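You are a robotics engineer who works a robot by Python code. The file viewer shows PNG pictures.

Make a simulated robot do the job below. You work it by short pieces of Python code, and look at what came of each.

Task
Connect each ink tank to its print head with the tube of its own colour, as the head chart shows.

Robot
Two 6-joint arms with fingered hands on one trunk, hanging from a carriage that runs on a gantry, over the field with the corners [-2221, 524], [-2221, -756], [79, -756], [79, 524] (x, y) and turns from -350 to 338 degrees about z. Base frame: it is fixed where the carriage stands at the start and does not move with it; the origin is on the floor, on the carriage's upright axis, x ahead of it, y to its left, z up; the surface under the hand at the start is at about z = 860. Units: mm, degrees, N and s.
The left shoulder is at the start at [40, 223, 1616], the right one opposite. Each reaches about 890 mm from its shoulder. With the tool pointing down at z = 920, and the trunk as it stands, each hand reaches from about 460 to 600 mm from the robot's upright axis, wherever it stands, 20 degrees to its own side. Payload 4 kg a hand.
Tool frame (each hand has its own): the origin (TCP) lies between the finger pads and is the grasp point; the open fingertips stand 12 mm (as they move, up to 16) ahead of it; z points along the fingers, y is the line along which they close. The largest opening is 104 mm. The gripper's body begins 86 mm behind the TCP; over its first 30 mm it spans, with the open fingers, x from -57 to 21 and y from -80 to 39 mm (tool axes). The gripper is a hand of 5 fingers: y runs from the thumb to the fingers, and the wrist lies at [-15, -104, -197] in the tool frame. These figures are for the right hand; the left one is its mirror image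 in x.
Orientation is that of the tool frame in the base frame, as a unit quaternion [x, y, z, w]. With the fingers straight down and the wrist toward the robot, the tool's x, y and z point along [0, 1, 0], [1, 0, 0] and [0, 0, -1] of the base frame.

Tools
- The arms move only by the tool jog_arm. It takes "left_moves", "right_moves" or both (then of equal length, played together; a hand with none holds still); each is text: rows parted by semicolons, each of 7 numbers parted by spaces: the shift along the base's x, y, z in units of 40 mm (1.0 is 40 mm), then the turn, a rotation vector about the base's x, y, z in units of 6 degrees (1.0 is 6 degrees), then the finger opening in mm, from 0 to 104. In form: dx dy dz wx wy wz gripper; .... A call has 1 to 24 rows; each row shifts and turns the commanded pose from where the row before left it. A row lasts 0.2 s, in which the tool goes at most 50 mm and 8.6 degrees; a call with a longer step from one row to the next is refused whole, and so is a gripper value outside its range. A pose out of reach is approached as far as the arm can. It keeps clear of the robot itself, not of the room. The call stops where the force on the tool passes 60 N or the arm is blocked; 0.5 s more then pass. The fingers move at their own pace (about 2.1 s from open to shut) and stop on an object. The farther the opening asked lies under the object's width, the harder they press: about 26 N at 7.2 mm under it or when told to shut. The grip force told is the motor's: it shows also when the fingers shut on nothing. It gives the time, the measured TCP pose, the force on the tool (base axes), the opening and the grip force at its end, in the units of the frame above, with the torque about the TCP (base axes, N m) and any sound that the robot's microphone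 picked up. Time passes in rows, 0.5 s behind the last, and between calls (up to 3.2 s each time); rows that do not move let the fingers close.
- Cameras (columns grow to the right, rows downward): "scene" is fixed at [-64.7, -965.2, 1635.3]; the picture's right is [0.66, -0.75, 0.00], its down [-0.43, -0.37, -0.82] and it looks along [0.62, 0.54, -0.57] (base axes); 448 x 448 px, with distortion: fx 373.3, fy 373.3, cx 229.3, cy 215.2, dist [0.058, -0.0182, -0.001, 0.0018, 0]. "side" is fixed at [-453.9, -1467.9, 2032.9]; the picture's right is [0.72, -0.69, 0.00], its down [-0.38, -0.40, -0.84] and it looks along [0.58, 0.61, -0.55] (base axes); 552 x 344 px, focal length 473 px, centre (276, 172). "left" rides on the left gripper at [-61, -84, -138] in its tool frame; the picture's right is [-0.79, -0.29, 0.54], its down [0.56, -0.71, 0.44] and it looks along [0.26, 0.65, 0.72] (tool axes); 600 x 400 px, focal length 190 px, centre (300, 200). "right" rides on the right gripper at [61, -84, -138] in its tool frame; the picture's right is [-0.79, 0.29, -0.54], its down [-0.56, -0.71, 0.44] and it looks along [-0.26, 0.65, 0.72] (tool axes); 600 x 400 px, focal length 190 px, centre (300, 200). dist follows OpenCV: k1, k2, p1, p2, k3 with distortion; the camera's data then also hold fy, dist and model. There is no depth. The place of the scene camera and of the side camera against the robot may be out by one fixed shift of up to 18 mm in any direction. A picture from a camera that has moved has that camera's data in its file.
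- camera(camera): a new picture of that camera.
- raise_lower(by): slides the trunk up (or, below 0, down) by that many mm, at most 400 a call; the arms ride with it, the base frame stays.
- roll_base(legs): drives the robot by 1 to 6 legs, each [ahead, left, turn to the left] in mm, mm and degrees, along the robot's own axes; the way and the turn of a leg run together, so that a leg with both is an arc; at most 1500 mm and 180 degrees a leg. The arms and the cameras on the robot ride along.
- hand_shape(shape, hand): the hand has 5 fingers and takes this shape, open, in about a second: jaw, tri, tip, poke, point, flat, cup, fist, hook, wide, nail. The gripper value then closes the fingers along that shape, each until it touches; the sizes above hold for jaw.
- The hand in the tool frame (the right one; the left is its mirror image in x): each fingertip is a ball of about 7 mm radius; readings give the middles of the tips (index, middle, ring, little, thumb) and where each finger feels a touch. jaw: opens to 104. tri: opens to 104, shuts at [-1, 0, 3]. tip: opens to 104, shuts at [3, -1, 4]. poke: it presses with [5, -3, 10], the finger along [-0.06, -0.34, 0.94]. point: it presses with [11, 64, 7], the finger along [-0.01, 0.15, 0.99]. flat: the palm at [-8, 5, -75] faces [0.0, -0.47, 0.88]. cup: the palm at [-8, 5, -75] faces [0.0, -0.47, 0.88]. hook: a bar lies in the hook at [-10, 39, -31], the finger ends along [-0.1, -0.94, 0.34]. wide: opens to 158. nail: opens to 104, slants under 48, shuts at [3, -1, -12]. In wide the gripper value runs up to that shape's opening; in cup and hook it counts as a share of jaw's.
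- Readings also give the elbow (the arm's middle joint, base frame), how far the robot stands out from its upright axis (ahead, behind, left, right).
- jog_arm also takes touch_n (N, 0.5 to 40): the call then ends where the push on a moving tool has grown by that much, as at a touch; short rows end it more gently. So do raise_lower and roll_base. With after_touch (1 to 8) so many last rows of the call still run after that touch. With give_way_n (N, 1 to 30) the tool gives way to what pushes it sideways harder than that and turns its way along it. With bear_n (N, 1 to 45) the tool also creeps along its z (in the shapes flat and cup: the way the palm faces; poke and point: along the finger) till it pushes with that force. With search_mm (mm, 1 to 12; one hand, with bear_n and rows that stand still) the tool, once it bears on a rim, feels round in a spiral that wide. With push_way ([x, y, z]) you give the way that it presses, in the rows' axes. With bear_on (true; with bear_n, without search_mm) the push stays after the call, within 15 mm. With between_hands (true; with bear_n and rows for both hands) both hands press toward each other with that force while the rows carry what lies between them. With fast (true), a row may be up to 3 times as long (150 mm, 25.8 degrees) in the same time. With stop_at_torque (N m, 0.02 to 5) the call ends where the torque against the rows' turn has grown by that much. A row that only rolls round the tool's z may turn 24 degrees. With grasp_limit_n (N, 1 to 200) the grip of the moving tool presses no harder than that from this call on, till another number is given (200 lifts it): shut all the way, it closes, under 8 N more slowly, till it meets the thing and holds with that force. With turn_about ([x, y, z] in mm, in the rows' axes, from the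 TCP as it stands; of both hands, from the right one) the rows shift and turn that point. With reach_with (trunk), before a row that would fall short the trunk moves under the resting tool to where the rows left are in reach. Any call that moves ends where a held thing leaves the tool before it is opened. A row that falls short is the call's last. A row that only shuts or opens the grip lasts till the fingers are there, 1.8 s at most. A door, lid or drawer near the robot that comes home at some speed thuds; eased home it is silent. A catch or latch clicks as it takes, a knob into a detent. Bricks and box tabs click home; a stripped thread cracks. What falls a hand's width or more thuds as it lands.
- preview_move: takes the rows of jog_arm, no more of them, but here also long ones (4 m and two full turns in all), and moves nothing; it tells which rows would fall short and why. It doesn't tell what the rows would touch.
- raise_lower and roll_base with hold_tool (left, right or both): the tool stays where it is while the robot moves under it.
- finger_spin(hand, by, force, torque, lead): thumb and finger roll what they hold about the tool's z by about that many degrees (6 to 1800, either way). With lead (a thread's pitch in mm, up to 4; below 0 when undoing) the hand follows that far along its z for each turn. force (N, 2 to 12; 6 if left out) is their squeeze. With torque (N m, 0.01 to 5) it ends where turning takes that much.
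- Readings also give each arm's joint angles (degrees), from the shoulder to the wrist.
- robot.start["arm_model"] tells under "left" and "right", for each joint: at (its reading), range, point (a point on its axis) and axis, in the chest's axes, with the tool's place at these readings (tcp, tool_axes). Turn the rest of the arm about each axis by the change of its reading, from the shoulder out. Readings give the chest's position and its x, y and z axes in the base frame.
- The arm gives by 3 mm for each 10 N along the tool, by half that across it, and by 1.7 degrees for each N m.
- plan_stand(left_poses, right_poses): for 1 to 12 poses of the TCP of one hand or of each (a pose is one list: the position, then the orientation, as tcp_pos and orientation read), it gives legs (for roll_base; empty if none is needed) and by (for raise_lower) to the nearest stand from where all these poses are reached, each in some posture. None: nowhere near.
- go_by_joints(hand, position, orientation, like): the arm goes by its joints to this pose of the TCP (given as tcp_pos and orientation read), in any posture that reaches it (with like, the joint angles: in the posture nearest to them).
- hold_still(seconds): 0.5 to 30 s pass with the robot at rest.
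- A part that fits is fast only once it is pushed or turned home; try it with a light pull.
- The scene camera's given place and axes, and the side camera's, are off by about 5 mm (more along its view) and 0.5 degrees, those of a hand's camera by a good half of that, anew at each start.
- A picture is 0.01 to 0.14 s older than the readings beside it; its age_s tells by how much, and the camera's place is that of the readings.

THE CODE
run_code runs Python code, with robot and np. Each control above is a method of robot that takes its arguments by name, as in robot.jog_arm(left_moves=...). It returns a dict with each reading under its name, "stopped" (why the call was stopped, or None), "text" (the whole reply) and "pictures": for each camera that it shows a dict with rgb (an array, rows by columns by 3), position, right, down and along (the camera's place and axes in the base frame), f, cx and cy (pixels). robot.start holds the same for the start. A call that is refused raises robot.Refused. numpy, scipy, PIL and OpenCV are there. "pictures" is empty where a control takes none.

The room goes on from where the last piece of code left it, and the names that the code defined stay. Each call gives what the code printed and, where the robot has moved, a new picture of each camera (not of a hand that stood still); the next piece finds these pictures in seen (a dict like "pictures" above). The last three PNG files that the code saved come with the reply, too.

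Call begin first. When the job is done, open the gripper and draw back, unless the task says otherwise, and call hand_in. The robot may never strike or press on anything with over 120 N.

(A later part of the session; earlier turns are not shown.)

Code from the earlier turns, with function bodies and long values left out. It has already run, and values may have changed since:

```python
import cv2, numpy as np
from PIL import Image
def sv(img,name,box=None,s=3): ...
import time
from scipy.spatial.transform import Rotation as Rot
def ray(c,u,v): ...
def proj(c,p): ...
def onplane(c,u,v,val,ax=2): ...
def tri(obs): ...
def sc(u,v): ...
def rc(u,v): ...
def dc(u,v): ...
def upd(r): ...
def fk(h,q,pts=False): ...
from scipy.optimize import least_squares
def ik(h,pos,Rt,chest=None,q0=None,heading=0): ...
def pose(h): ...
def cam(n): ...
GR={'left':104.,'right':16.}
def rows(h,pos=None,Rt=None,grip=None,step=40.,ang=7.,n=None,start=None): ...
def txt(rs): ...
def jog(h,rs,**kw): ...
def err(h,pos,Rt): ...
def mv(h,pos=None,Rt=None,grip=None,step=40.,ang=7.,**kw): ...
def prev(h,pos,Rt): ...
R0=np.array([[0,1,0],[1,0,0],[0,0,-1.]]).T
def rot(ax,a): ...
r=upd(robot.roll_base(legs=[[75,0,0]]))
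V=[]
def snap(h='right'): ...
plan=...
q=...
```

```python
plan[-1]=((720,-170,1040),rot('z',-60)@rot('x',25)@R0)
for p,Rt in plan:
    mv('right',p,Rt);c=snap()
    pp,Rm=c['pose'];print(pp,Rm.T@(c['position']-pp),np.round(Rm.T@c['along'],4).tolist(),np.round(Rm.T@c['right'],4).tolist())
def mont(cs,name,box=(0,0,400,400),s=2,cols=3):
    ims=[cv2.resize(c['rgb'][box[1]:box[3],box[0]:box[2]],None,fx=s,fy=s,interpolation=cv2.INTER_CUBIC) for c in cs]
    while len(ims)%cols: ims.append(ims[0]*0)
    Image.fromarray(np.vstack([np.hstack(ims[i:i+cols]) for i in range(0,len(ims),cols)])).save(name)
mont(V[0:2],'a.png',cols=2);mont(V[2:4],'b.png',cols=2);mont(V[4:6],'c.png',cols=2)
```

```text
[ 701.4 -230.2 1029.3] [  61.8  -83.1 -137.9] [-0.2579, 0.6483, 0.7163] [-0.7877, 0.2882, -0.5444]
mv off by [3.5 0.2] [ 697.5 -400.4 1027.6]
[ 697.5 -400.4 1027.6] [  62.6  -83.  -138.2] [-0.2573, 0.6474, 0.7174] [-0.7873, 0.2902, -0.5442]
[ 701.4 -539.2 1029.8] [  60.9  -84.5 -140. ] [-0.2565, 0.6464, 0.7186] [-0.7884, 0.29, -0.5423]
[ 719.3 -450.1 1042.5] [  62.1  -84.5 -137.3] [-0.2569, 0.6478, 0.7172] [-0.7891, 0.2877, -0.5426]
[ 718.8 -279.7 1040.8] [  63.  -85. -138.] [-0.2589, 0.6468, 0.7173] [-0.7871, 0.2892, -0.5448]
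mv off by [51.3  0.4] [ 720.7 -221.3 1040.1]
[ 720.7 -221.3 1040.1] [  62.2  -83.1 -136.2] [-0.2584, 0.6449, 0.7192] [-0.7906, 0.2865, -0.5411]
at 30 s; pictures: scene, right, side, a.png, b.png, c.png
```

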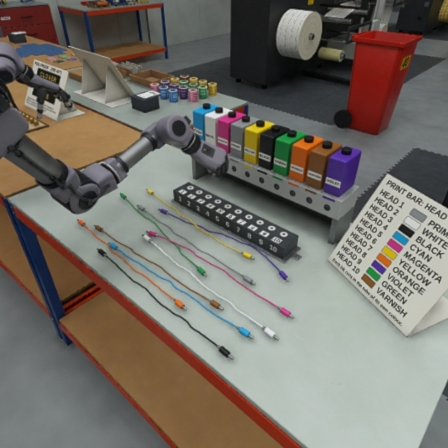

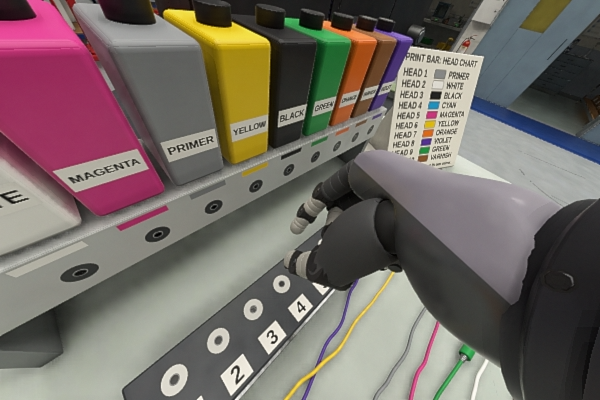

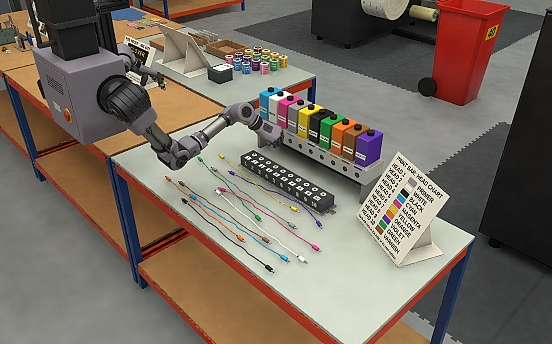

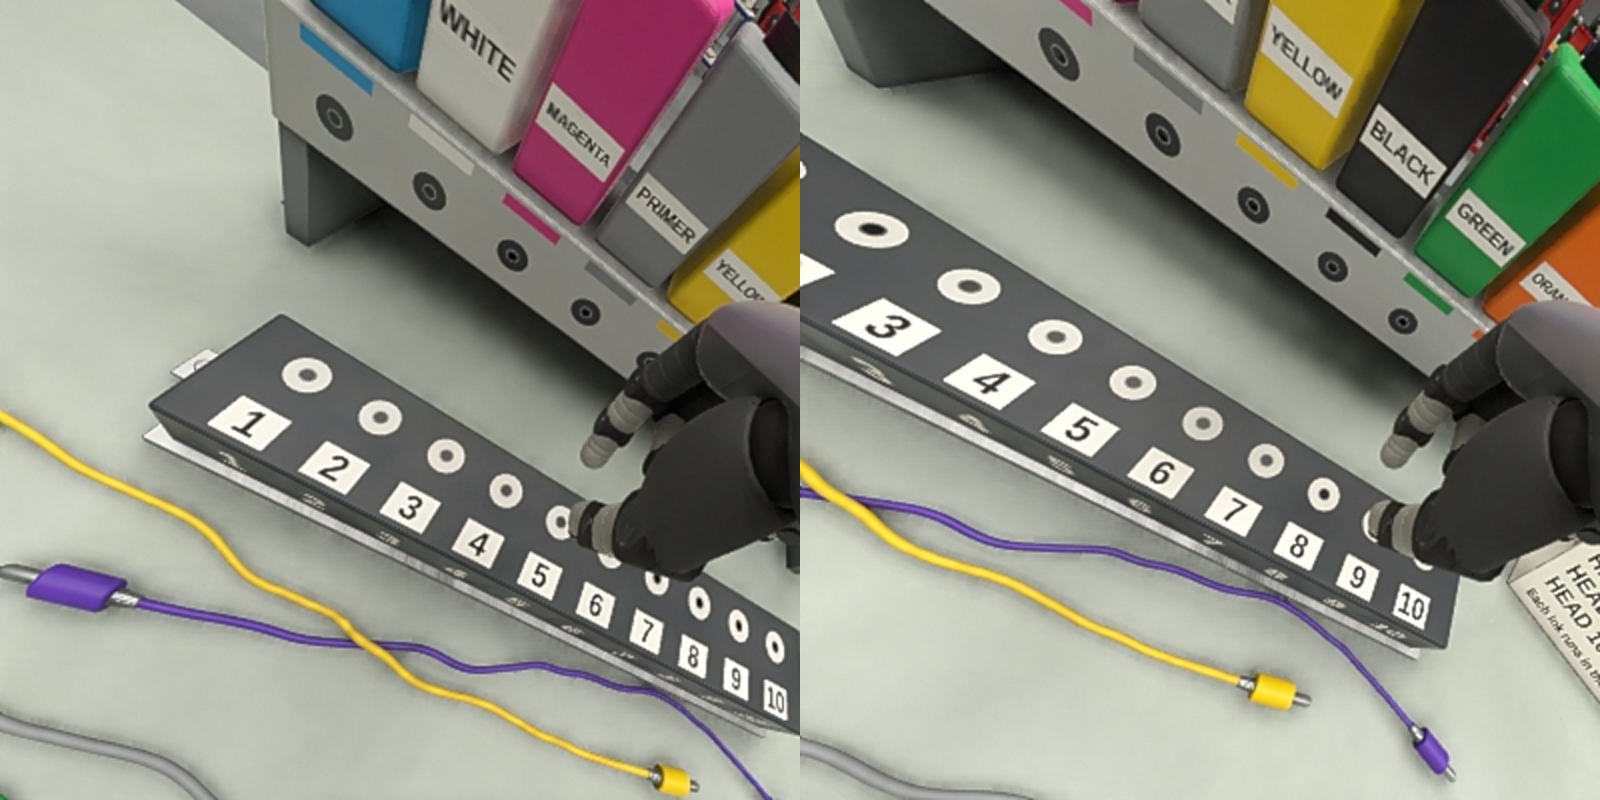

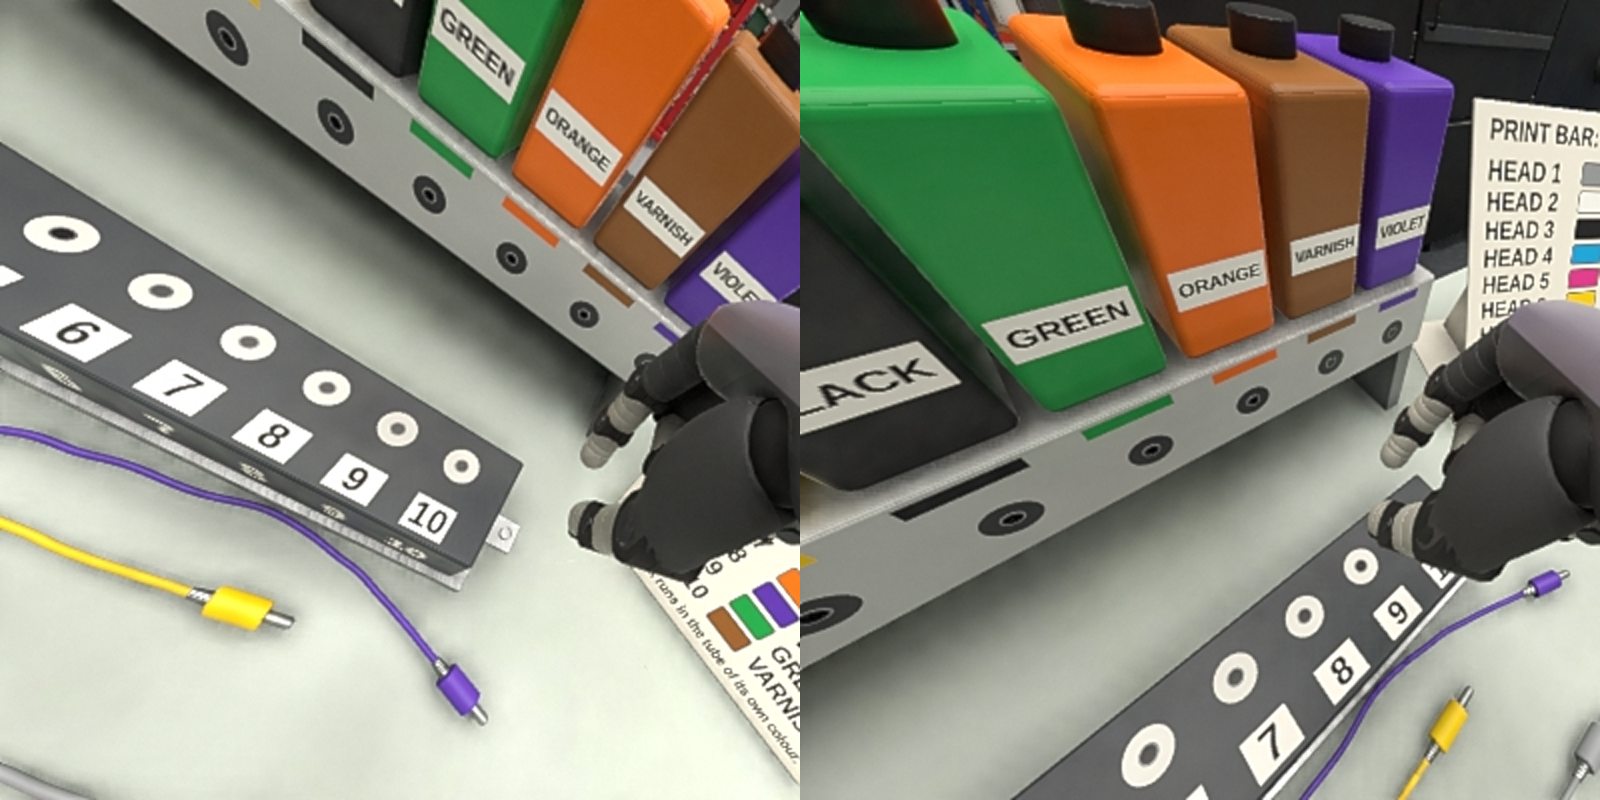

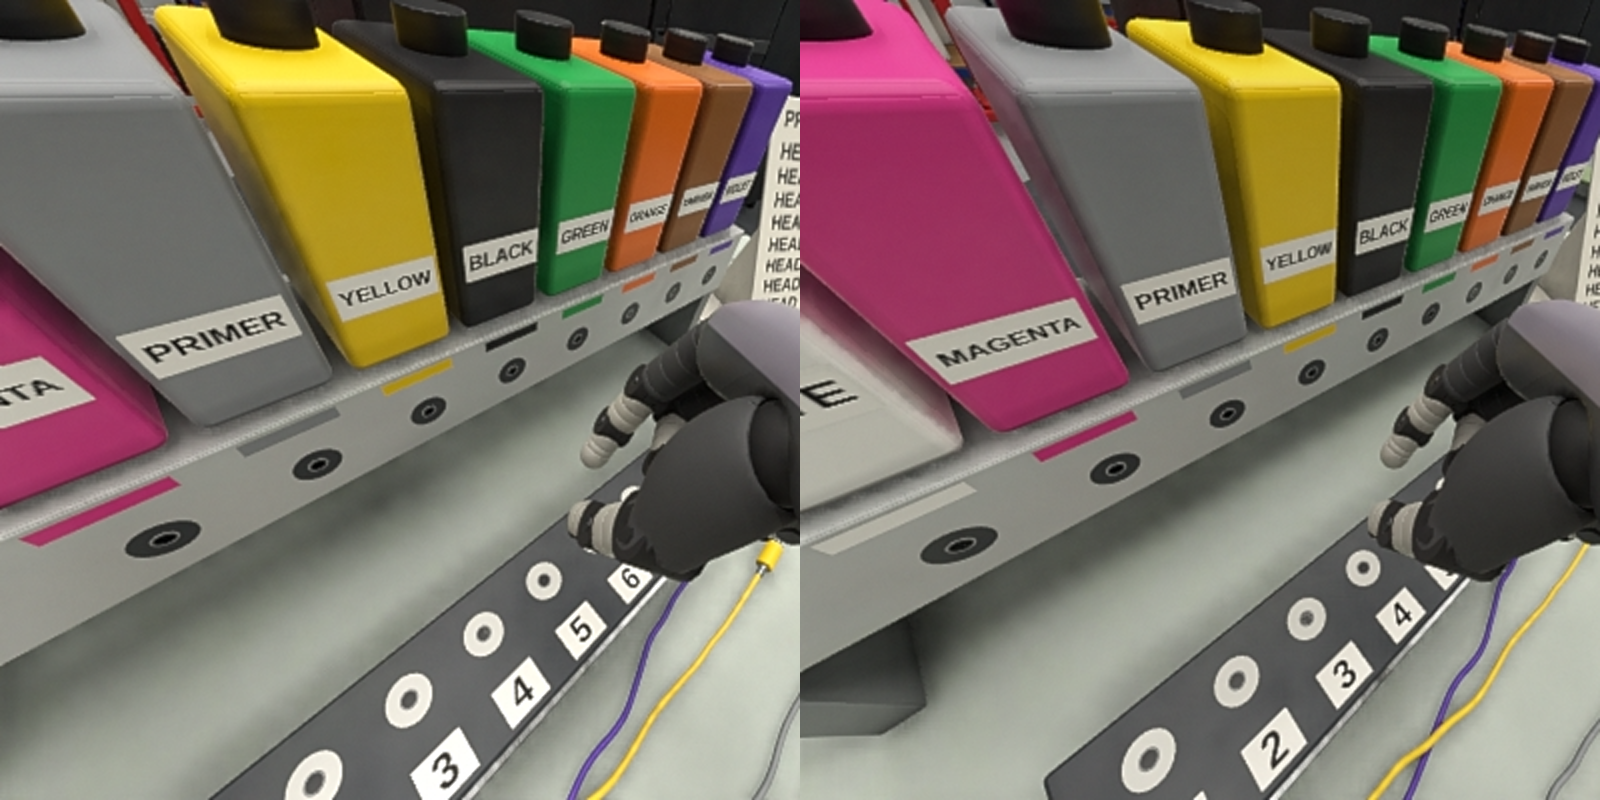

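```python
def z2(u,v,off=0): return ((u-off+.5)/2-.5,(v+.5)/2-.5)
seedH={0:{1:z2(307,375),2:z2(380,417),3:z2(446,456),4:z2(506,491)},
1:{3:z2(871,229,800),4:z2(969,286,800),5:z2(1055,337,800),6:z2(1132,382,800),7:z2(1202,424,800),8:z2(1266,461,800),9:z2(1323,494,800)},
2:{5:z2(62,233),6:z2(160,291),7:z2(248,342),8:z2(326,387),9:z2(397,429),10:z2(461,466)},
3:{6:z2(1149,755,800),7:z2(1235,677,800),8:z2(1304,616,800),9:z2(1360,566,800)},
4:{2:z2(408,699),3:z2(483,634),4:z2(543,580)},
5:{1:z2(1148,760,800),2:z2(1236,681,800),3:z2(1306,619,800),4:z2(1363,568,800)}}
seedT={0:{1:z2(334,117),2:z2(429,191),3:z2(512,255),4:z2(585,312)},
1:{3:z2(1059,54,800),4:z2(1163,135,800),5:z2(1253,205,800),6:z2(1332,267,800),7:z2(1403,321,800)},
2:{5:z2(226,38),6:z2(335,122),7:z2(429,195),8:z2(511,258),9:z2(584,314)},
3:{6:z2(1011,518,800),7:z2(1150,450,800),8:z2(1252,400,800),9:z2(1330,362,800),10:z2(1391,331,800)},
4:{3:z2(162,539),4:z2(317,464),5:z2(428,410),6:z2(511,370),7:z2(577,338)},
5:{2:z2(958,545,800),3:z2(1115,468,800),4:z2(1227,413,800),5:z2(1311,372,800),6:z2(1377,339,800)}}
# view 4: first ring (313,780) is head 2 -> relabel
seedH[4]={3:z2(408,699),4:z2(483,634),5:z2(543,580)}
for nm,sd in(('H',seedH),('T',seedT)):
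    for k in range(1,11):
        ob=[(V[i],*sd[i][k]) for i in sd if k in sd[i]]
        if len(ob)>1: print(nm,k,*tri(ob))
```

```text
H 1 [722.5 -80.8 921.5] [1.3, 1.3]
H 2 [ 722.9 -126.   921.2] [1.4, 1.4]
H 3 [ 709.4 -169.5  964. ] [5.0, 7.8, 6.6, 6.6]
H 4 [ 709.2 -207.2  964.9] [5.1, 7.5, 6.5, 6.8]
H 5 [ 719.9 -248.8  927.7] [24.6, 18.3, 8.2]
H 6 [ 733.6 -279.8  884.9] [26.2, 8.5, 19.8]
H 7 [ 736.3 -330.3  878.6] [26.2, 8.0, 20.6]
H 8 [ 737.8 -383.   876.1] [25.9, 7.5, 20.8]
H 9 [ 739.8 -436.8  871.5] [25.8, 7.4, 20.6]
T 2 [829.3 -72.3 998.8] [1.4, 1.4]
T 3 [ 833.6 -130.8  993.8] [2.5, 1.8, 3.4, 0.6]
T 4 [ 834.6 -192.2  992.8] [2.5, 1.4, 3.1, 0.6]
T 5 [ 836.9 -253.3  990.2] [1.0, 1.1, 1.8, 1.0]
T 6 [ 837.  -315.3  989.9] [1.0, 1.9, 1.7, 1.6, 0.8]
T 7 [ 837.9 -377.9  989.4] [1.3, 1.7, 2.0, 1.1]
T 8 [ 839.7 -440.6  988. ] [1.8, 1.8]
T 9 [ 840.1 -504.2  987.8] [2.0, 2.0]
at 30 s; pictures: none, as the robot has not moved
```

```python
seedH[1]={k-1:v for k,v in seedH[1].items()}
from scipy import ndimage as ndi
def blobc(c,u,v,bright,rad=30):
    g=cv2.cvtColor(c['rgb'],cv2.COLOR_RGB2GRAY).astype(np.float32)
    s=4;u0=int(round(u))-rad;v0=int(round(v))-rad
    gp=cv2.copyMakeBorder(g,rad+2,rad+2,rad+2,rad+2,cv2.BORDER_REPLICATE)
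    pa=cv2.resize(gp[v0+rad+2:v0+3*rad+3,u0+rad+2:u0+3*rad+3],None,fx=s,fy=s,interpolation=cv2.INTER_CUBIC)
    cu,cv_=int((u-u0+.5)*s),int((v-v0+.5)*s)
    near=pa[cv_-9*s:cv_+9*s,cu-9*s:cu+9*s]
    if bright: th=(np.percentile(near,90)+np.percentile(pa,30))/2;m=pa>th
    else:
        wide=pa[cv_-16*s:cv_+16*s,cu-16*s:cu+16*s]
        th=(np.median(pa[cv_-4*s:cv_+4*s,cu-4*s:cu+4*s])+np.percentile(wide,70))/2;m=pa<th
    m=ndi.binary_fill_holes(m);lb,n=ndi.label(m);l=lb[cv_,cu]
    if l==0:return None
    mm=(lb==l).astype(np.uint8)
    ct=max(cv2.findContours(mm,cv2.RETR_EXTERNAL,cv2.CHAIN_APPROX_NONE)[0],key=len)[:,0].astype(float)
    return (ct+.5)/s-.5+[u0,v0]
CT=[]
for nm,sd in(('H',seedH),('T',seedT)):
    for i in sd:
        for k,(u,v) in sd[i].items():
            ct=blobc(V[i],u,v,nm=='H')
            if ct is None or len(ct)<20: print('miss',nm,i,k);continue
            e=cv2.fitEllipse(ct.astype(np.float32))
            if np.hypot(e[0][0]-u,e[0][1]-v)>1.5: print('bad',nm,i,k,e);continue
            CT.append((nm,i,k,ct))
def rays(c,uv):
    uv=np.atleast_2d(uv)
    d=((uv[:,:1]-c['cx'])/c['f'])*c['right']+((uv[:,1:]-c['cy'])/c['f'])*c['down']+c['along']
    return d/np.linalg.norm(d,axis=1,keepdims=True)
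def corr(c,x,dpose=None):
    # x: rotvec(deg, camera axes), shift (mm, camera axes)
    M=np.array([c['right'],c['down'],c['along']]).T
    U,_,Vt=np.linalg.svd(M);M=U@Vt
    d=dict(c);pos=c['position']+M@x[3:6];M=M@Rot.from_rotvec(np.radians(x[:3])).as_matrix()
    if dpose is not None:
        pos=pos+dpose[3:6];M=Rot.from_rotvec(np.radians(dpose[:3])).as_matrix()@M
    d['position']=pos;d['right'],d['down'],d['along']=M.T
    return d
def model(x):
    H1=x[0:3];dH=np.array([np.sin(x[3]),-np.cos(x[3]),0]);T1=x[5:8];dT=np.array([np.sin(x[8]),-np.cos(x[8]),0])
    return {'H':[H1+dH*x[4]*k for k in range(10)],'T':[T1+dT*x[9]*k for k in range(10)]},np.array([np.cos(x[8]),np.sin(x[8]),0])
def res(x,show=False):
    M,nT=model(x);out=[]
    cs={i:corr(V[i],x[10:16],x[16+6*i:22+6*i]) for i in range(6)}
    for nm,i,k,ct in CT:
        c=cs[i];n=np.array([0,0,1.]) if nm=='H' else nT;p=M[nm][k-1]
        d=rays(c,ct);t=((p-c['position'])@n)/(d@n);Q=c['position']+d*t[:,None]
        e1=np.array([1.,0,0]) if nm=='H' else np.array([0,0,1.]);e2=np.cross(n,e1)
        a=(Q-p)@e1;b=(Q-p)@e2
        sol=np.linalg.lstsq(np.c_[2*a,2*b,np.ones(len(a))],a*a+b*b,rcond=None)[0]
        ctr=p+sol[0]*e1+sol[1]*e2
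        r_=proj(c,ctr)-proj(c,p);out+=list(r_/0.25)
        if show:print(nm,i,k,np.round(r_,2).tolist(),round(float(np.sqrt(sol[2]+sol[0]**2+sol[1]**2)),1),end=' | ')
    out+=list(x[10:13]/0.4)+list(x[13:16]/3.)
    for i in range(6): out+=list(x[16+6*i:19+6*i]/0.1)+list(x[19+6*i:22+6*i]/0.7)
    return np.array(out)
x0=np.r_[722,-81,921,0,45,833,-8,992,0.01,62,np.zeros(6+36)]
sol=least_squares(res,x0,loss='soft_l1',x_scale='jac');xs=sol.x
res(xs,True);print()
print(np.round(xs[:10],3).tolist(),np.round(xs[10:16],2).tolist());print(np.round(xs[16:].reshape(6,6),2).tolist())
print(np.round(np.sqrt(np.diag(np.linalg.inv(sol.jac.T@sol.jac)))[:16],2).tolist())
```

```text
H 0 1 [0.1, 0.04] 11.5 | H 0 2 [0.06, 0.02] 11.5 | H 0 3 [0.01, 0.08] 11.5 | H 0 4 [-0.02, 0.06] 11.5 | H 1 2 [0.01, -0.0] 11.5 | H 1 3 [0.02, 0.03] 11.5 | H 1 4 [0.01, -0.04] 11.5 | H 1 5 [-0.02, -0.01] 11.5 | H 1 6 [-0.04, -0.0] 11.5 | H 1 7 [0.04, 0.02] 11.5 | H 1 8 [-0.01, -0.04] 11.5 | H 2 5 [-0.01, -0.0] 11.5 | H 2 6 [-0.03, -0.0] 11.5 | H 2 7 [-0.0, 0.03] 11.6 | H 2 8 [-0.04, 0.02] 11.5 | H 2 9 [0.02, 0.01] 11.5 | H 2 10 [0.08, 0.06] 11.5 | H 3 6 [-0.03, 0.06] 11.5 | H 3 7 [-0.03, -0.0] 11.5 | H 3 8 [0.02, -0.01] 11.5 | H 3 9 [-0.03, -0.08] 11.6 | H 4 3 [-0.01, 0.13] 11.5 | H 4 4 [0.01, 0.02] 11.5 | H 4 5 [-0.04, -0.03] 11.5 | H 5 1 [0.0, 0.03] 11.5 | H 5 2 [-0.03, 0.0] 11.5 | H 5 3 [-0.02, -0.05] 11.5 | H 5 4 [-0.12, -0.08] 11.5 | T 0 1 [0.02, -0.1] 11.1 | T 0 2 [-0.01, -0.08] 11.1 | T 0 3 [-0.03, -0.03] 11.0 | T 0 4 [-0.06, -0.01] 10.9 | T 1 3 [0.05, 0.02] 11.1 | T 1 4 [-0.02, -0.0] 11.0 | T 1 5 [-0.02, -0.0] 11.1 | T 1 6 [-0.06, -0.01] 11.0 | T 1 7 [-0.15, -0.03] 11.0 | T 2 5 [0.03, -0.03] 11.0 | T 2 6 [0.01, -0.04] 11.0 | T 2 7 [0.0, -0.01] 11.1 | T 2 8 [0.01, -0.01] 11.0 | T 2 9 [0.03, 0.03]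 11.0 | T 3 6 [0.08, 0.06] 11.0 | T 3 7 [0.03, 0.03] 11.0 | T 3 8 [0.0, -0.01] 10.9 | T 3 9 [-0.04, -0.04] 10.9 | T 3 10 [-0.02, -0.08] 10.8 | T 4 3 [-0.01, 0.0] 11.0 | T 4 4 [-0.0, -0.01] 11.0 | T 4 5 [0.04, -0.02] 10.9 | T 4 6 [-0.0, -0.01] 10.8 | T 4 7 [-0.0, -0.02] 10.7 | T 5 2 [0.03, -0.01] 11.0 | T 5 3 [0.06, -0.03] 11.0 | T 5 4 [0.06, -0.01] 10.9 | T 5 5 [0.02, 0.07] 10.8 | T 5 6 [-0.05, 0.07] 10.7 | 
[726.651, -77.658, 917.753, -0.001, 45.929, 838.23, -6.082, 992.576, -0.0, 61.869] [0.01, 0.3, 0.16, -3.05, -2.82, 0.04]
[[0.01, 0.05, -0.01, 0.01, 0.25, -0.56], [-0.02, -0.01, -0.02, -0.49, -1.64, 1.15], [0.0, -0.01, 0.02, 0.52, 0.6, -0.72], [0.03, -0.0, -0.04, -0.03, 0.06, 0.02], [-0.08, -0.04, -0.02, 0.62, -1.36, -0.25], [0.01, 0.02, 0.04, -0.61, 0.79, 0.91]]
[1.68, 1.43, 3.13, 0.0, 0.18, 1.91, 1.68, 3.04, 0.0, 0.24, 0.14, 0.14, 0.15, 1.23, 1.32, 2.93]
at 30 s; pictures: none, as the robot has not moved
```

```python
XC={'right':xs[10:16].copy(),'left':np.zeros(6)}
MM,nT=model(xs);HEAD={k+1:MM['H'][k] for k in range(10)};TANK={k+1:MM['T'][k] for k in range(10)}
import itertools
seeds=[[20,20,0,70,0,-40,0],[20,20,0,70,0,-40,120],[20,20,0,70,0,-40,-120],[0,60,0,90,60,-60,-90],[20,20,0,70,120,60,0],[20,20,0,70,-120,60,0]]
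def ikall(h,p,Rt,chest=None,heading=0):
    out=[]
    for s in seeds:
        q,e=ik(h,p,Rt,chest,s,heading)
        if e<1 and not any(np.abs(q-o).max()<3 for o in out): out.append(q)
    return out
def pickR(yaw,th=30): # yaw: direction of plug tip, deg from +X
    return rot('z',yaw-90)@rot('x',th)@R0
for x in (350,500):
  for cz in (1420,1600):
    for yaw in (0,90,135,180,225,270,315):
        s=ikall('right',(x,-300,868),pickR(yaw),np.array([75,-100,cz]))
        print(x,cz,yaw,[np.round(q).astype(int).tolist() for q in s if q[5]<0])
print(prev('left',(480,380,1400),rot('y',-50)@R0))
print(ik('left',(520,350,1400),rot('y',-50)@R0))
```

```text
350 1420 0 []
350 1420 90 [[-36, 9, 0, 120, 37, -45, 1]]
350 1420 135 [[-18, 19, 0, 110, 62, -78, -33]]
350 1420 180 []
350 1420 225 []
350 1420 270 []
350 1420 315 []
350 1600 0 []
350 1600 90 [[-19, 7, 0, 76, 66, -30, -36]]
350 1600 135 [[-1, 10, 0, 59, 64, -65, -67]]
350 1600 180 []
350 1600 225 []
350 1600 270 []
350 1600 315 [[4, -19, 0, 27, -68, -73, -163]]
500 1420 0 []
500 1420 90 [[-10, 6, 0, 103, 34, -54, 3]]
500 1420 135 [[8, 12, 0, 84, 58, -84, -37]]
500 1420 180 [[31, 3, 0, 52, 41, -109, -78]]
500 1420 225 []
500 1420 270 [[34, -18, 0, 31, -29, -112, -153]]
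500 1420 315 []
500 1600 0 []
500 1600 90 [[5, 6, 0, 53, 63, -32, -36]]
500 1600 135 []
500 1600 180 []
500 1600 225 []
500 1600 270 []
500 1600 315 []
left hand would fall short: row 1, 2, 3, 4 (row 1: the arm can't take that pose from this posture; short by 54.0 mm and 10.0 degrees; the last pose is in reach with the trunk moved by -250.0 mm; with reach_with the robot looks for a place from which the rows are in reach)
left fingertips at the last pose, as now bent (base frame): [[518.0, 370.0, 1444.0], [520.0, 391.0, 1444.0], [517.0, 412.0, 1446.0], [500.0, 436.0, 1455.0], [442.0, 381.0, 1355.0]]
(array([ -6.3,  75. ,   0. , 144. ,  -9.7, -56.1,  80.2]), np.float64(51.98712239412237))
at 30 s; pictures: scene, side
```

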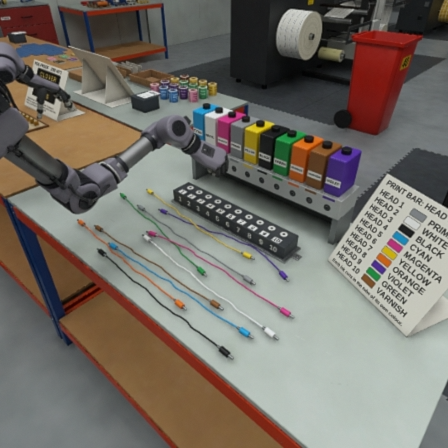

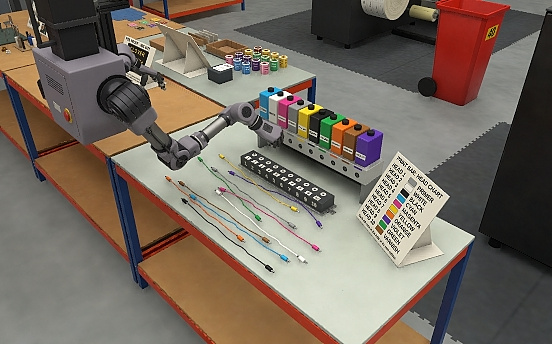

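```python
print(ik('left',(620,400,1400),rot('y',-50)@R0))
print(prev('left',(620,400,1400),rot('y',-50)@R0))
r=mv('left',(620,400,1400),rot('y',-50)@R0);print(r['left_elbow'],r['left_joint angles'])
r=mv('right',(620,-300,1060),pickR(90))
r=upd(robot.roll_base(legs=[[0,220,0]]));print(r['text'])
```

```text
(array([  5.1,  72.8,   0. , 130.4,  11.1, -44.3,  64.4]), np.float64(6.224897992479848))
left hand would fall short: row 1, 2, 3, 4 (row 1: the arm can't take that pose from this posture; short by 36.0 mm and 6.0 degrees; the last pose is in reach with the trunk moved by -50.0 mm; with reach_with the robot looks for a place from which the rows are in reach)
left fingertips at the last pose, as now bent (base frame): [[658.0, 390.0, 1444.0], [660.0, 411.0, 1444.0], [657.0, 432.0, 1446.0], [640.0, 456.0, 1455.0], [582.0, 401.0, 1355.0]]
mv off by [246.7  43.6] [ 536.2  395.  1168. ]
[128.7, 558.0, 1335.6] [-13.7, 77.1, 0.0, 133.5, 38.6, -58.1, 51.9]
clock: 35.1
left_tcp_pos: [535.7, 616.5, 1168.0]
left_orientation: [0.707, 0.705, 0.039, 0.04]
left_force: [0.1, -0.6, 0.3]
left_torque: [0.0, -0.04, -0.01]
left_grip_width: 103.5
left_grip_force: 0.0
left_shape: jaw
left_fingertips: [[-11.2, 58.1, 3.5], [10.1, 59.2, 3.4], [30.5, 60.1, 0.1], [54.9, 55.0, -18.1], [0.0, -59.2, 1.5]]
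left_joint angles: [-13.7, 76.9, 0.0, 133.6, 38.6, -58.2, 51.8]
left_elbow: [127.6, 779.3, 1335.1]
right_tcp_pos: [620.8, -79.5, 1059.1]
right_orientation: [0.683, 0.683, 0.182, -0.184]
right_force: [-0.2, 0.1, 0.6]
right_torque: [0.0, -0.01, 0.01]
right_grip_width: 15.3
right_grip_force: 0.1
right_shape: tip
right_fingertips: [[6.9, 13.7, 3.8], [-9.5, -3.6, -47.5], [-26.0, -7.4, -54.7], [-42.5, -10.1, -61.2], [-0.5, -16.1, 2.3]]
right_joint angles: [12.7, 27.3, 0.0, 105.7, 49.0, -74.3, 20.2]
right_elbow: [213.9, -162.0, 1126.5]
trunk travel left (down, up): [-590.0, 210.0]
robot x, y, heading: [76.8, 222.5, -0.1]
stands out: [588.0, 94.0, 635.0, 459.0]
chest position: [76.3, 220.0, 1416.7]
chest axes: [[1.0, 0.0018, 0.0], [-0.0018, 1.0, 0.0002], [0.0, -0.0002, 1.0]]
at 35 s; pictures: scene, right, left, side
```

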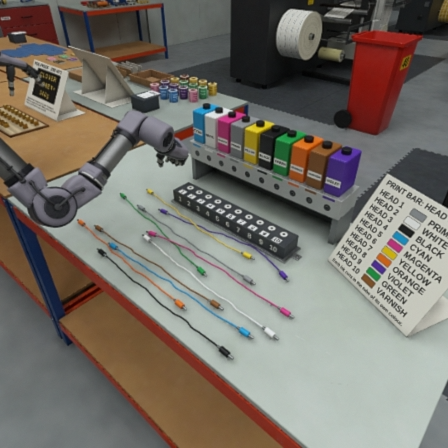

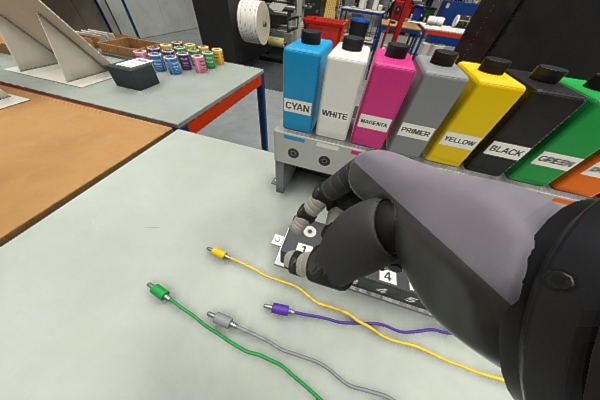

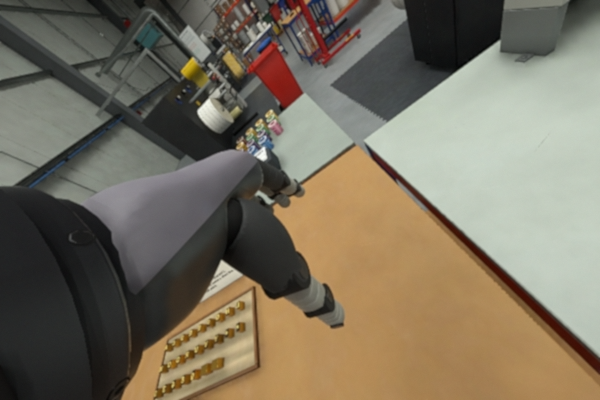

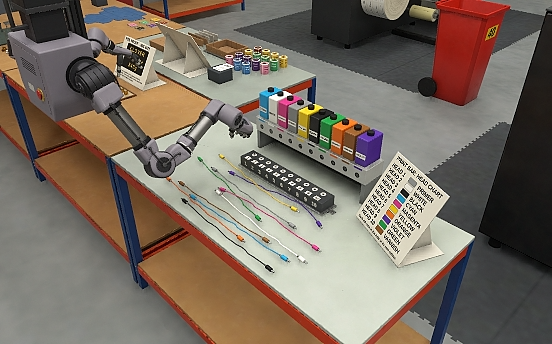

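```python
class Halt(Exception):pass
def mv(h,pos=None,Rt=None,grip=None,step=40.,ang=7.,tol=6,check=True,**kw):
    p0,R0_=pose(h)
    if pos is None:pos=p0
    if Rt is None:Rt=R0_
    pos=np.array(pos,float)
    rs=rows(h,pos,Rt,grip,step,ang)
    if check and len(rs)>1:
        t=robot.preview_move(**{h+'_moves':txt(rows(h,pos,Rt,step=60,ang=10)[:24])})['text']
        if 'would fall short' in t: raise Halt(t)
    r=jog(h,rs,**kw)
    e=err(h,pos,Rt)
    if 'touch_n' not in kw and (e[0]>tol or e[1]>3 or r['stopped']): raise Halt('mv off by %s at %s\n%s'%(np.round(e,1),pose(h)[0],r['text']))
    return r
print(prev('left',(680,600,1168),rot('y',-10)@R0))
mv('left',(680,600,1168),rot('y',-10)@R0)
r=mv('left',(700,600,1330),rot('y',-30)@R0);print(r['left_elbow'],r['left_joint angles'])
def snap(h='right'):
    r=robot.camera(camera=h);c=corr(dict(r['pictures'][h]),XC[h]);c['pose']=pose(h);c['hand']=h;V.append(c);return c
c1=snap()
print(onplane(c1,217,253,868),onplane(c1,158,290,868),onplane(c1,223,320,868),onplane(c1,279,309,868))
```

```text
every row is in reach
left fingertips at the last pose, as now bent (base frame): [[737.0, 588.0, 1175.0], [738.0, 609.0, 1174.0], [738.0, 630.0, 1178.0], [731.0, 654.0, 1195.0], [622.0, 599.0, 1156.0]]
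[326.4, 598.0, 1192.1] [37.3, 26.7, 0.0, 113.9, 23.4, -82.1, 10.8]
[654.5  76.1 868. ] [569.6 128.4 868. ] [563.6   8.5 868. ] [602.7 -66.5 868. ]
at 38 s; pictures: scene, left, side
```

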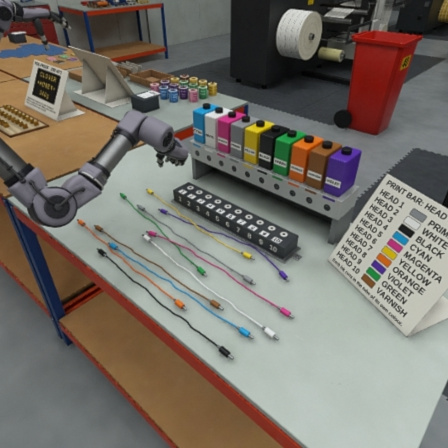

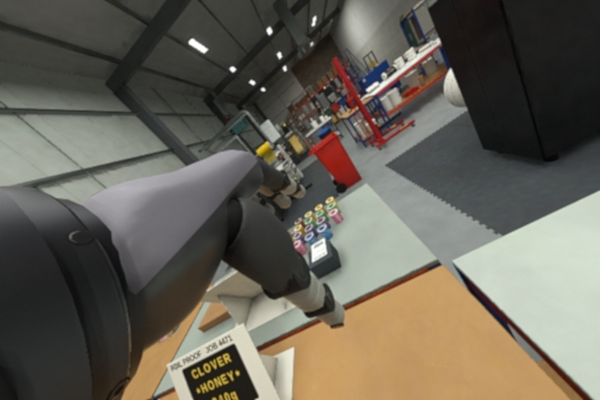

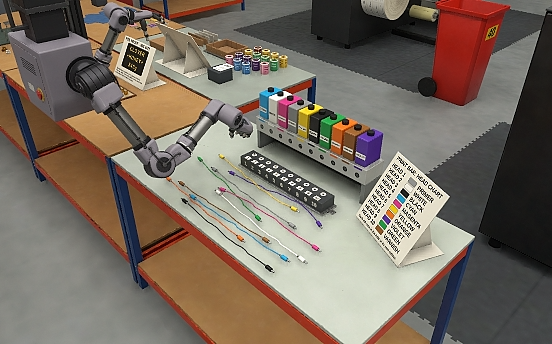

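```python
mv('right',(640,20,960),pickR(90,15),grip=36);c2=snap()
mv('right',(600,80,940),pickR(75,30));c3=snap()
def ortho(c,ctr,half=60,s=6,z=None):
    z=ctr[2] if z is None else z
    n=int(2*half*s);g=(np.arange(n)+.5)/s-half
    X=ctr[0]-g[:,None]+0*g[None,:];Y=ctr[1]-g[None,:]+0*g[:,None]   # up=+x, left=+y
    Q=np.stack([X,Y,0*X+z],-1)-c['position']
    w=np.maximum(Q@c['along'],1e-3)
    u=c['cx']+c['f']*(Q@c['right'])/w;v=c['cy']+c['f']*(Q@c['down'])/w
    return cv2.remap(c['rgb'],u.astype(np.float32),v.astype(np.float32),cv2.INTER_CUBIC)
sv(c2['rgb'],'a.png',(100,150,400,400),4);sv(c3['rgb'],'b.png',(100,100,400,350),4)
Image.fromarray(np.hstack([ortho(c,(654,76,868),40,6) for c in (c1,c2,c3)])).save('c.png')
```

```text
at 41 s; pictures: scene, right, side, a.png, b.png, c.png
```

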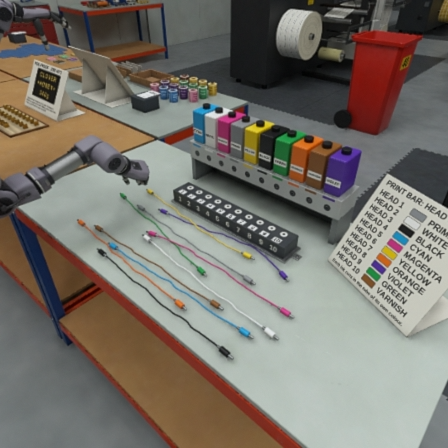

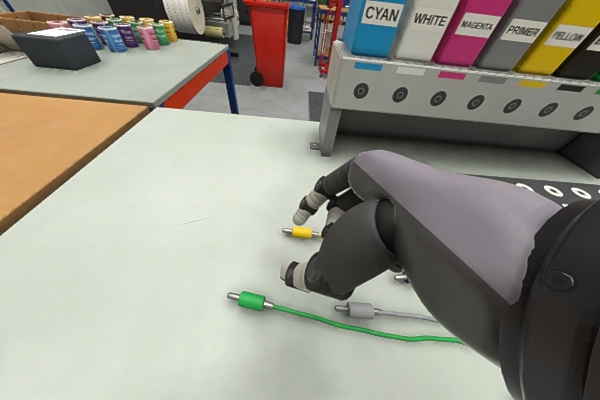

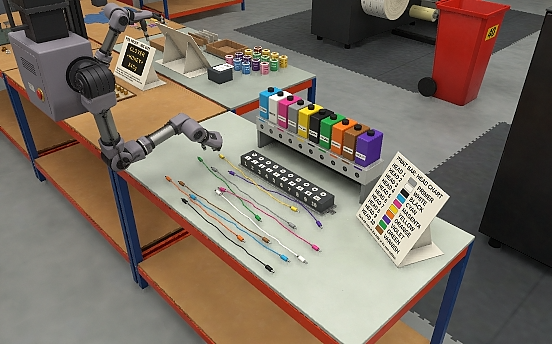

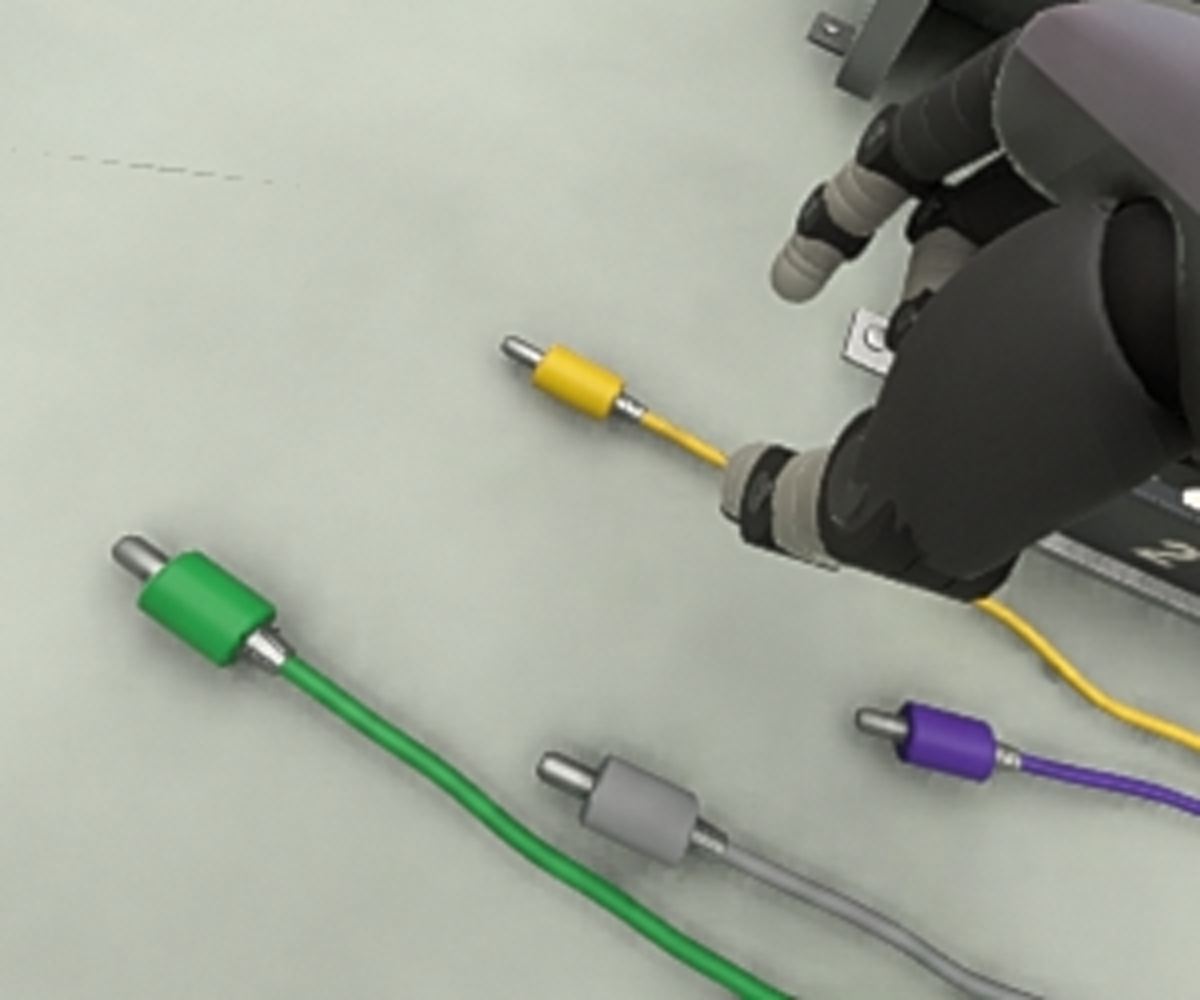

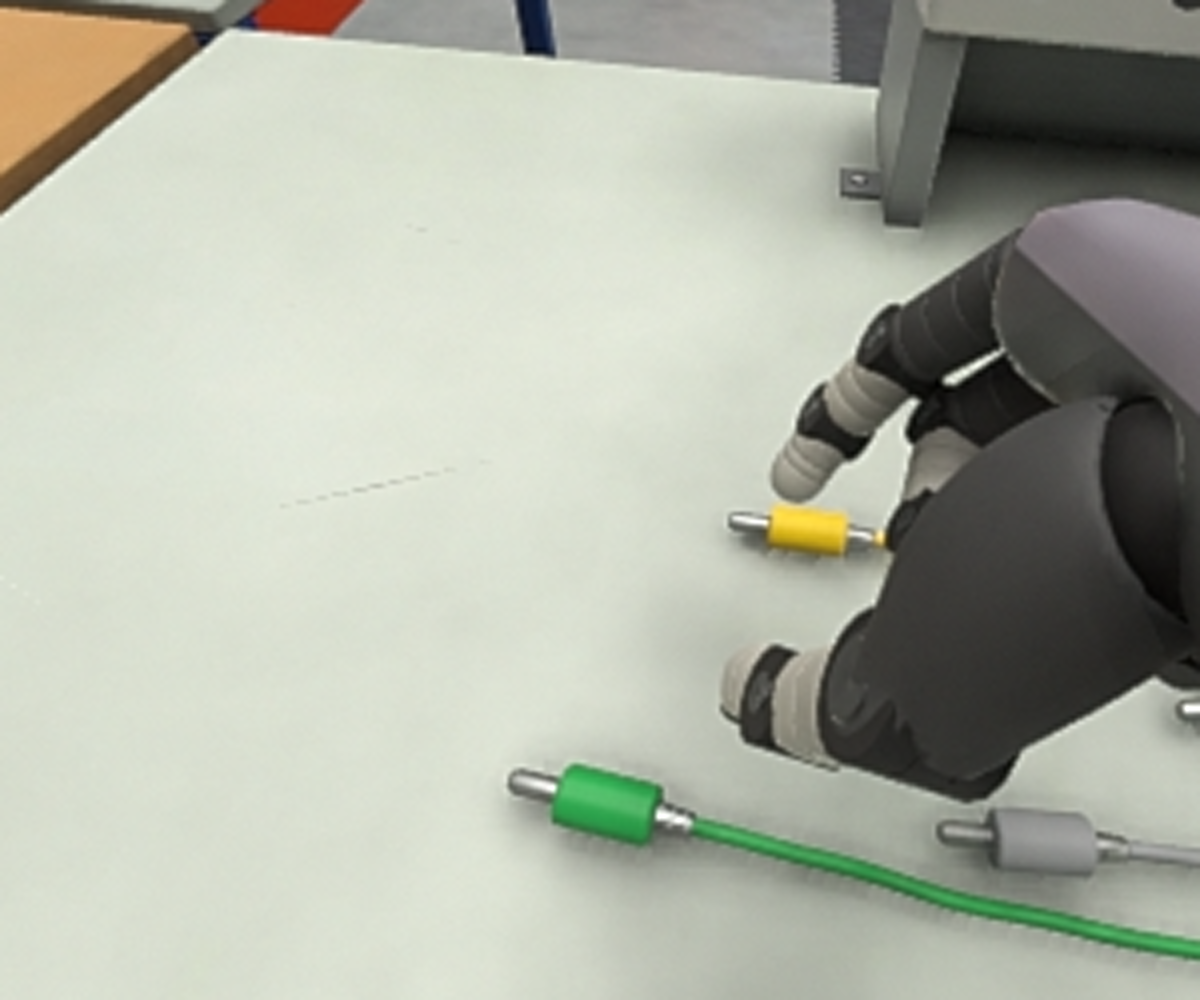

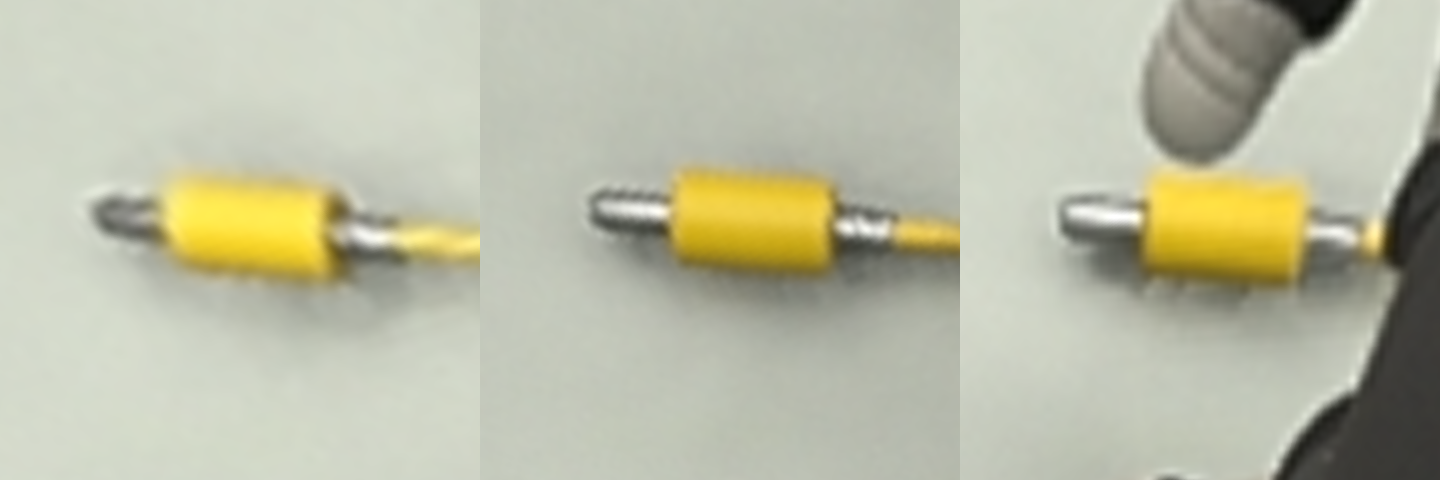

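```python
from scipy.optimize import minimize
PL=dict(hb=13.5,rb=7.5,tip=27.5,rt=3.5)
def projN(c,Pn):
    Q=np.atleast_2d(Pn)-c['position'];w=Q@c['along']
    return np.c_[c['cx']+c['f']*(Q@c['right'])/w,c['cy']+c['f']*(Q@c['down'])/w]
def unit(v): v=np.array(v,float);return v/np.linalg.norm(v)
def plugedges(c,ctr,a,pl=None,parts='btef'):
    pl=pl or PL
    v=ctr-c['position'];vp=v-(v@a)*a;dist=np.linalg.norm(vp);w=vp/dist;n=np.cross(a,w)
    P_=[];N_=[];sv_=-(v@a)  # camera's coordinate along the axis
    def side(r,s0,s1,m):
        for sg in(1,-1):
            o=r*(sg*n*np.sqrt(1-(r/dist)**2)-w*r/dist)
            for s in np.linspace(s0,s1,m): P_.append(ctr+a*s+o);N_.append(a)
    def arc(r,s,far,m,lim=60):
        for t in np.radians(np.linspace(-lim,lim,m)):
            k=1 if far else -1
            P_.append(ctr+a*s+r*(k*w*np.cos(t)+n*np.sin(t)));N_.append(-k*w*np.sin(t)+n*np.cos(t))
    if 'b' in parts: side(pl['rb'],-pl['hb']+2,pl['hb']-2,12)
    if 't' in parts: side(pl['rt'],pl['hb']+3.5,pl['tip']-3,6)
    if 'e' in parts:
        arc(pl['rb']-.3,pl['hb'],sv_>pl['hb'],8);arc(pl['rb']-.3,-pl['hb'],sv_<-pl['hb'],8)
    if 'f' in parts: arc(pl['rt']-1,pl['tip'],sv_>pl['tip'],5,50)
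    P_=np.array(P_);N_=np.array(N_)
    uv=projN(c,P_);t=projN(c,P_+.1*N_)-uv;t/=np.linalg.norm(t,axis=1,keepdims=True)
    return uv,np.c_[-t[:,1],t[:,0]]
def prep(c):
    if 'lab' not in c:
        lab=cv2.cvtColor(c['rgb'].astype(np.float32)/255,cv2.COLOR_RGB2Lab)
        c['lab']=cv2.GaussianBlur(cv2.resize(lab,None,fx=3,fy=3,interpolation=cv2.INTER_CUBIC),(0,0),1.2)
    return c['lab']
def samp(c,uv):
    L=prep(c);m=((uv+.5)*3-.5).astype(np.float32)
    return cv2.remap(L,m[:,:1],m[:,1:],cv2.INTER_LINEAR,borderMode=cv2.BORDER_REPLICATE)[:,0]
def escore(c,uv,nn,d=.8):
    g=np.linalg.norm(samp(c,uv+d*nn)-samp(c,uv-d*nn),axis=1)
    return np.mean(np.sqrt(g+2))
def avec(yaw,el=0): return np.array([np.cos(np.radians(yaw))*np.cos(np.radians(el)),np.sin(np.radians(yaw))*np.cos(np.radians(el)),np.sin(np.radians(el))])
ZP=868.
def fittable(cs,xy,yaw,z=None,freez=False,rng=4,yr=12,n=300):
    z=ZP if z is None else z
    def f(x,d=.8): return -sum(escore(c,*plugedges(c,np.array([x[0],x[1],x[3] if freez else z]),avec(x[2])),d) for c in cs)
    rs=np.random.RandomState(0);x0=np.array([xy[0],xy[1],yaw]+([z] if freez else []),float)
    sg=np.array([rng,rng,yr]+([2] if freez else []))
    cand=[x0]+[x0+sg*rs.uniform(-1,1,len(x0)) for _ in range(n)]
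    cand.sort(key=lambda x:f(x,1.5))
    best=min((minimize(f,x,method='Nelder-Mead',options=dict(initial_simplex=np.vstack([x,x+np.diag(sg*0+[1,1,3,1][:len(x)])]),xatol=.03,fatol=1e-3)) for x in cand[:4]),key=lambda s:s.fun)
    return best.x,-best.fun/len(cs)
def overlay(c,ctr,a,half=40,s=8,extra=()):
    u,v=projN(c,ctr+a*5)[0];u0=int(np.clip(u-half,0,600-2*half));v0=int(np.clip(v-half,0,400-2*half))
    im=cv2.resize(c['rgb'][v0:v0+2*half,u0:u0+2*half],None,fx=s,fy=s,interpolation=cv2.INTER_CUBIC)
    for p in plugedges(c,ctr,a)[0]: cv2.circle(im,tuple(np.round((p-[u0,v0]+.5)*s-.5).astype(int).tolist()),1,(255,0,0),-1)
    for e in extra:
        for p in projN(c,e): cv2.circle(im,tuple(np.round((p-[u0,v0]+.5)*s-.5).astype(int).tolist()),2,(0,80,255),-1)
    return im
t0=time.time()
for c in(c1,c2,c3): print(fittable([c],(657,75),85))
x,s=fittable([c1,c2,c3],(657,75),85,freez=True);print(x,s,time.time()-t0)
g,s=fittable([c1,c2,c3],(570,128),75,freez=True);print(g,s)
Image.fromarray(np.vstack([np.hstack([overlay(c,np.array([y[0],y[1],y[3]]),avec(y[2]),30) for c in(c1,c2,c3)]) for y in(x,g)])).save('a.png')
```

```text
(array([655.7,  72.4,  85. ]), np.float64(5.507991790771484))
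(array([657. ,  70.1,  85.5]), np.float64(5.30163049697876))
(array([655.7,  72.2,  85.1]), np.float64(5.205758094787598))
[657.2  71.6  85.3 866.4] 5.010826746622722 4.581219673156738
[568.8 123.8  79.3 864.9] 4.882984797159831
at 41 s; pictures: a.png
```

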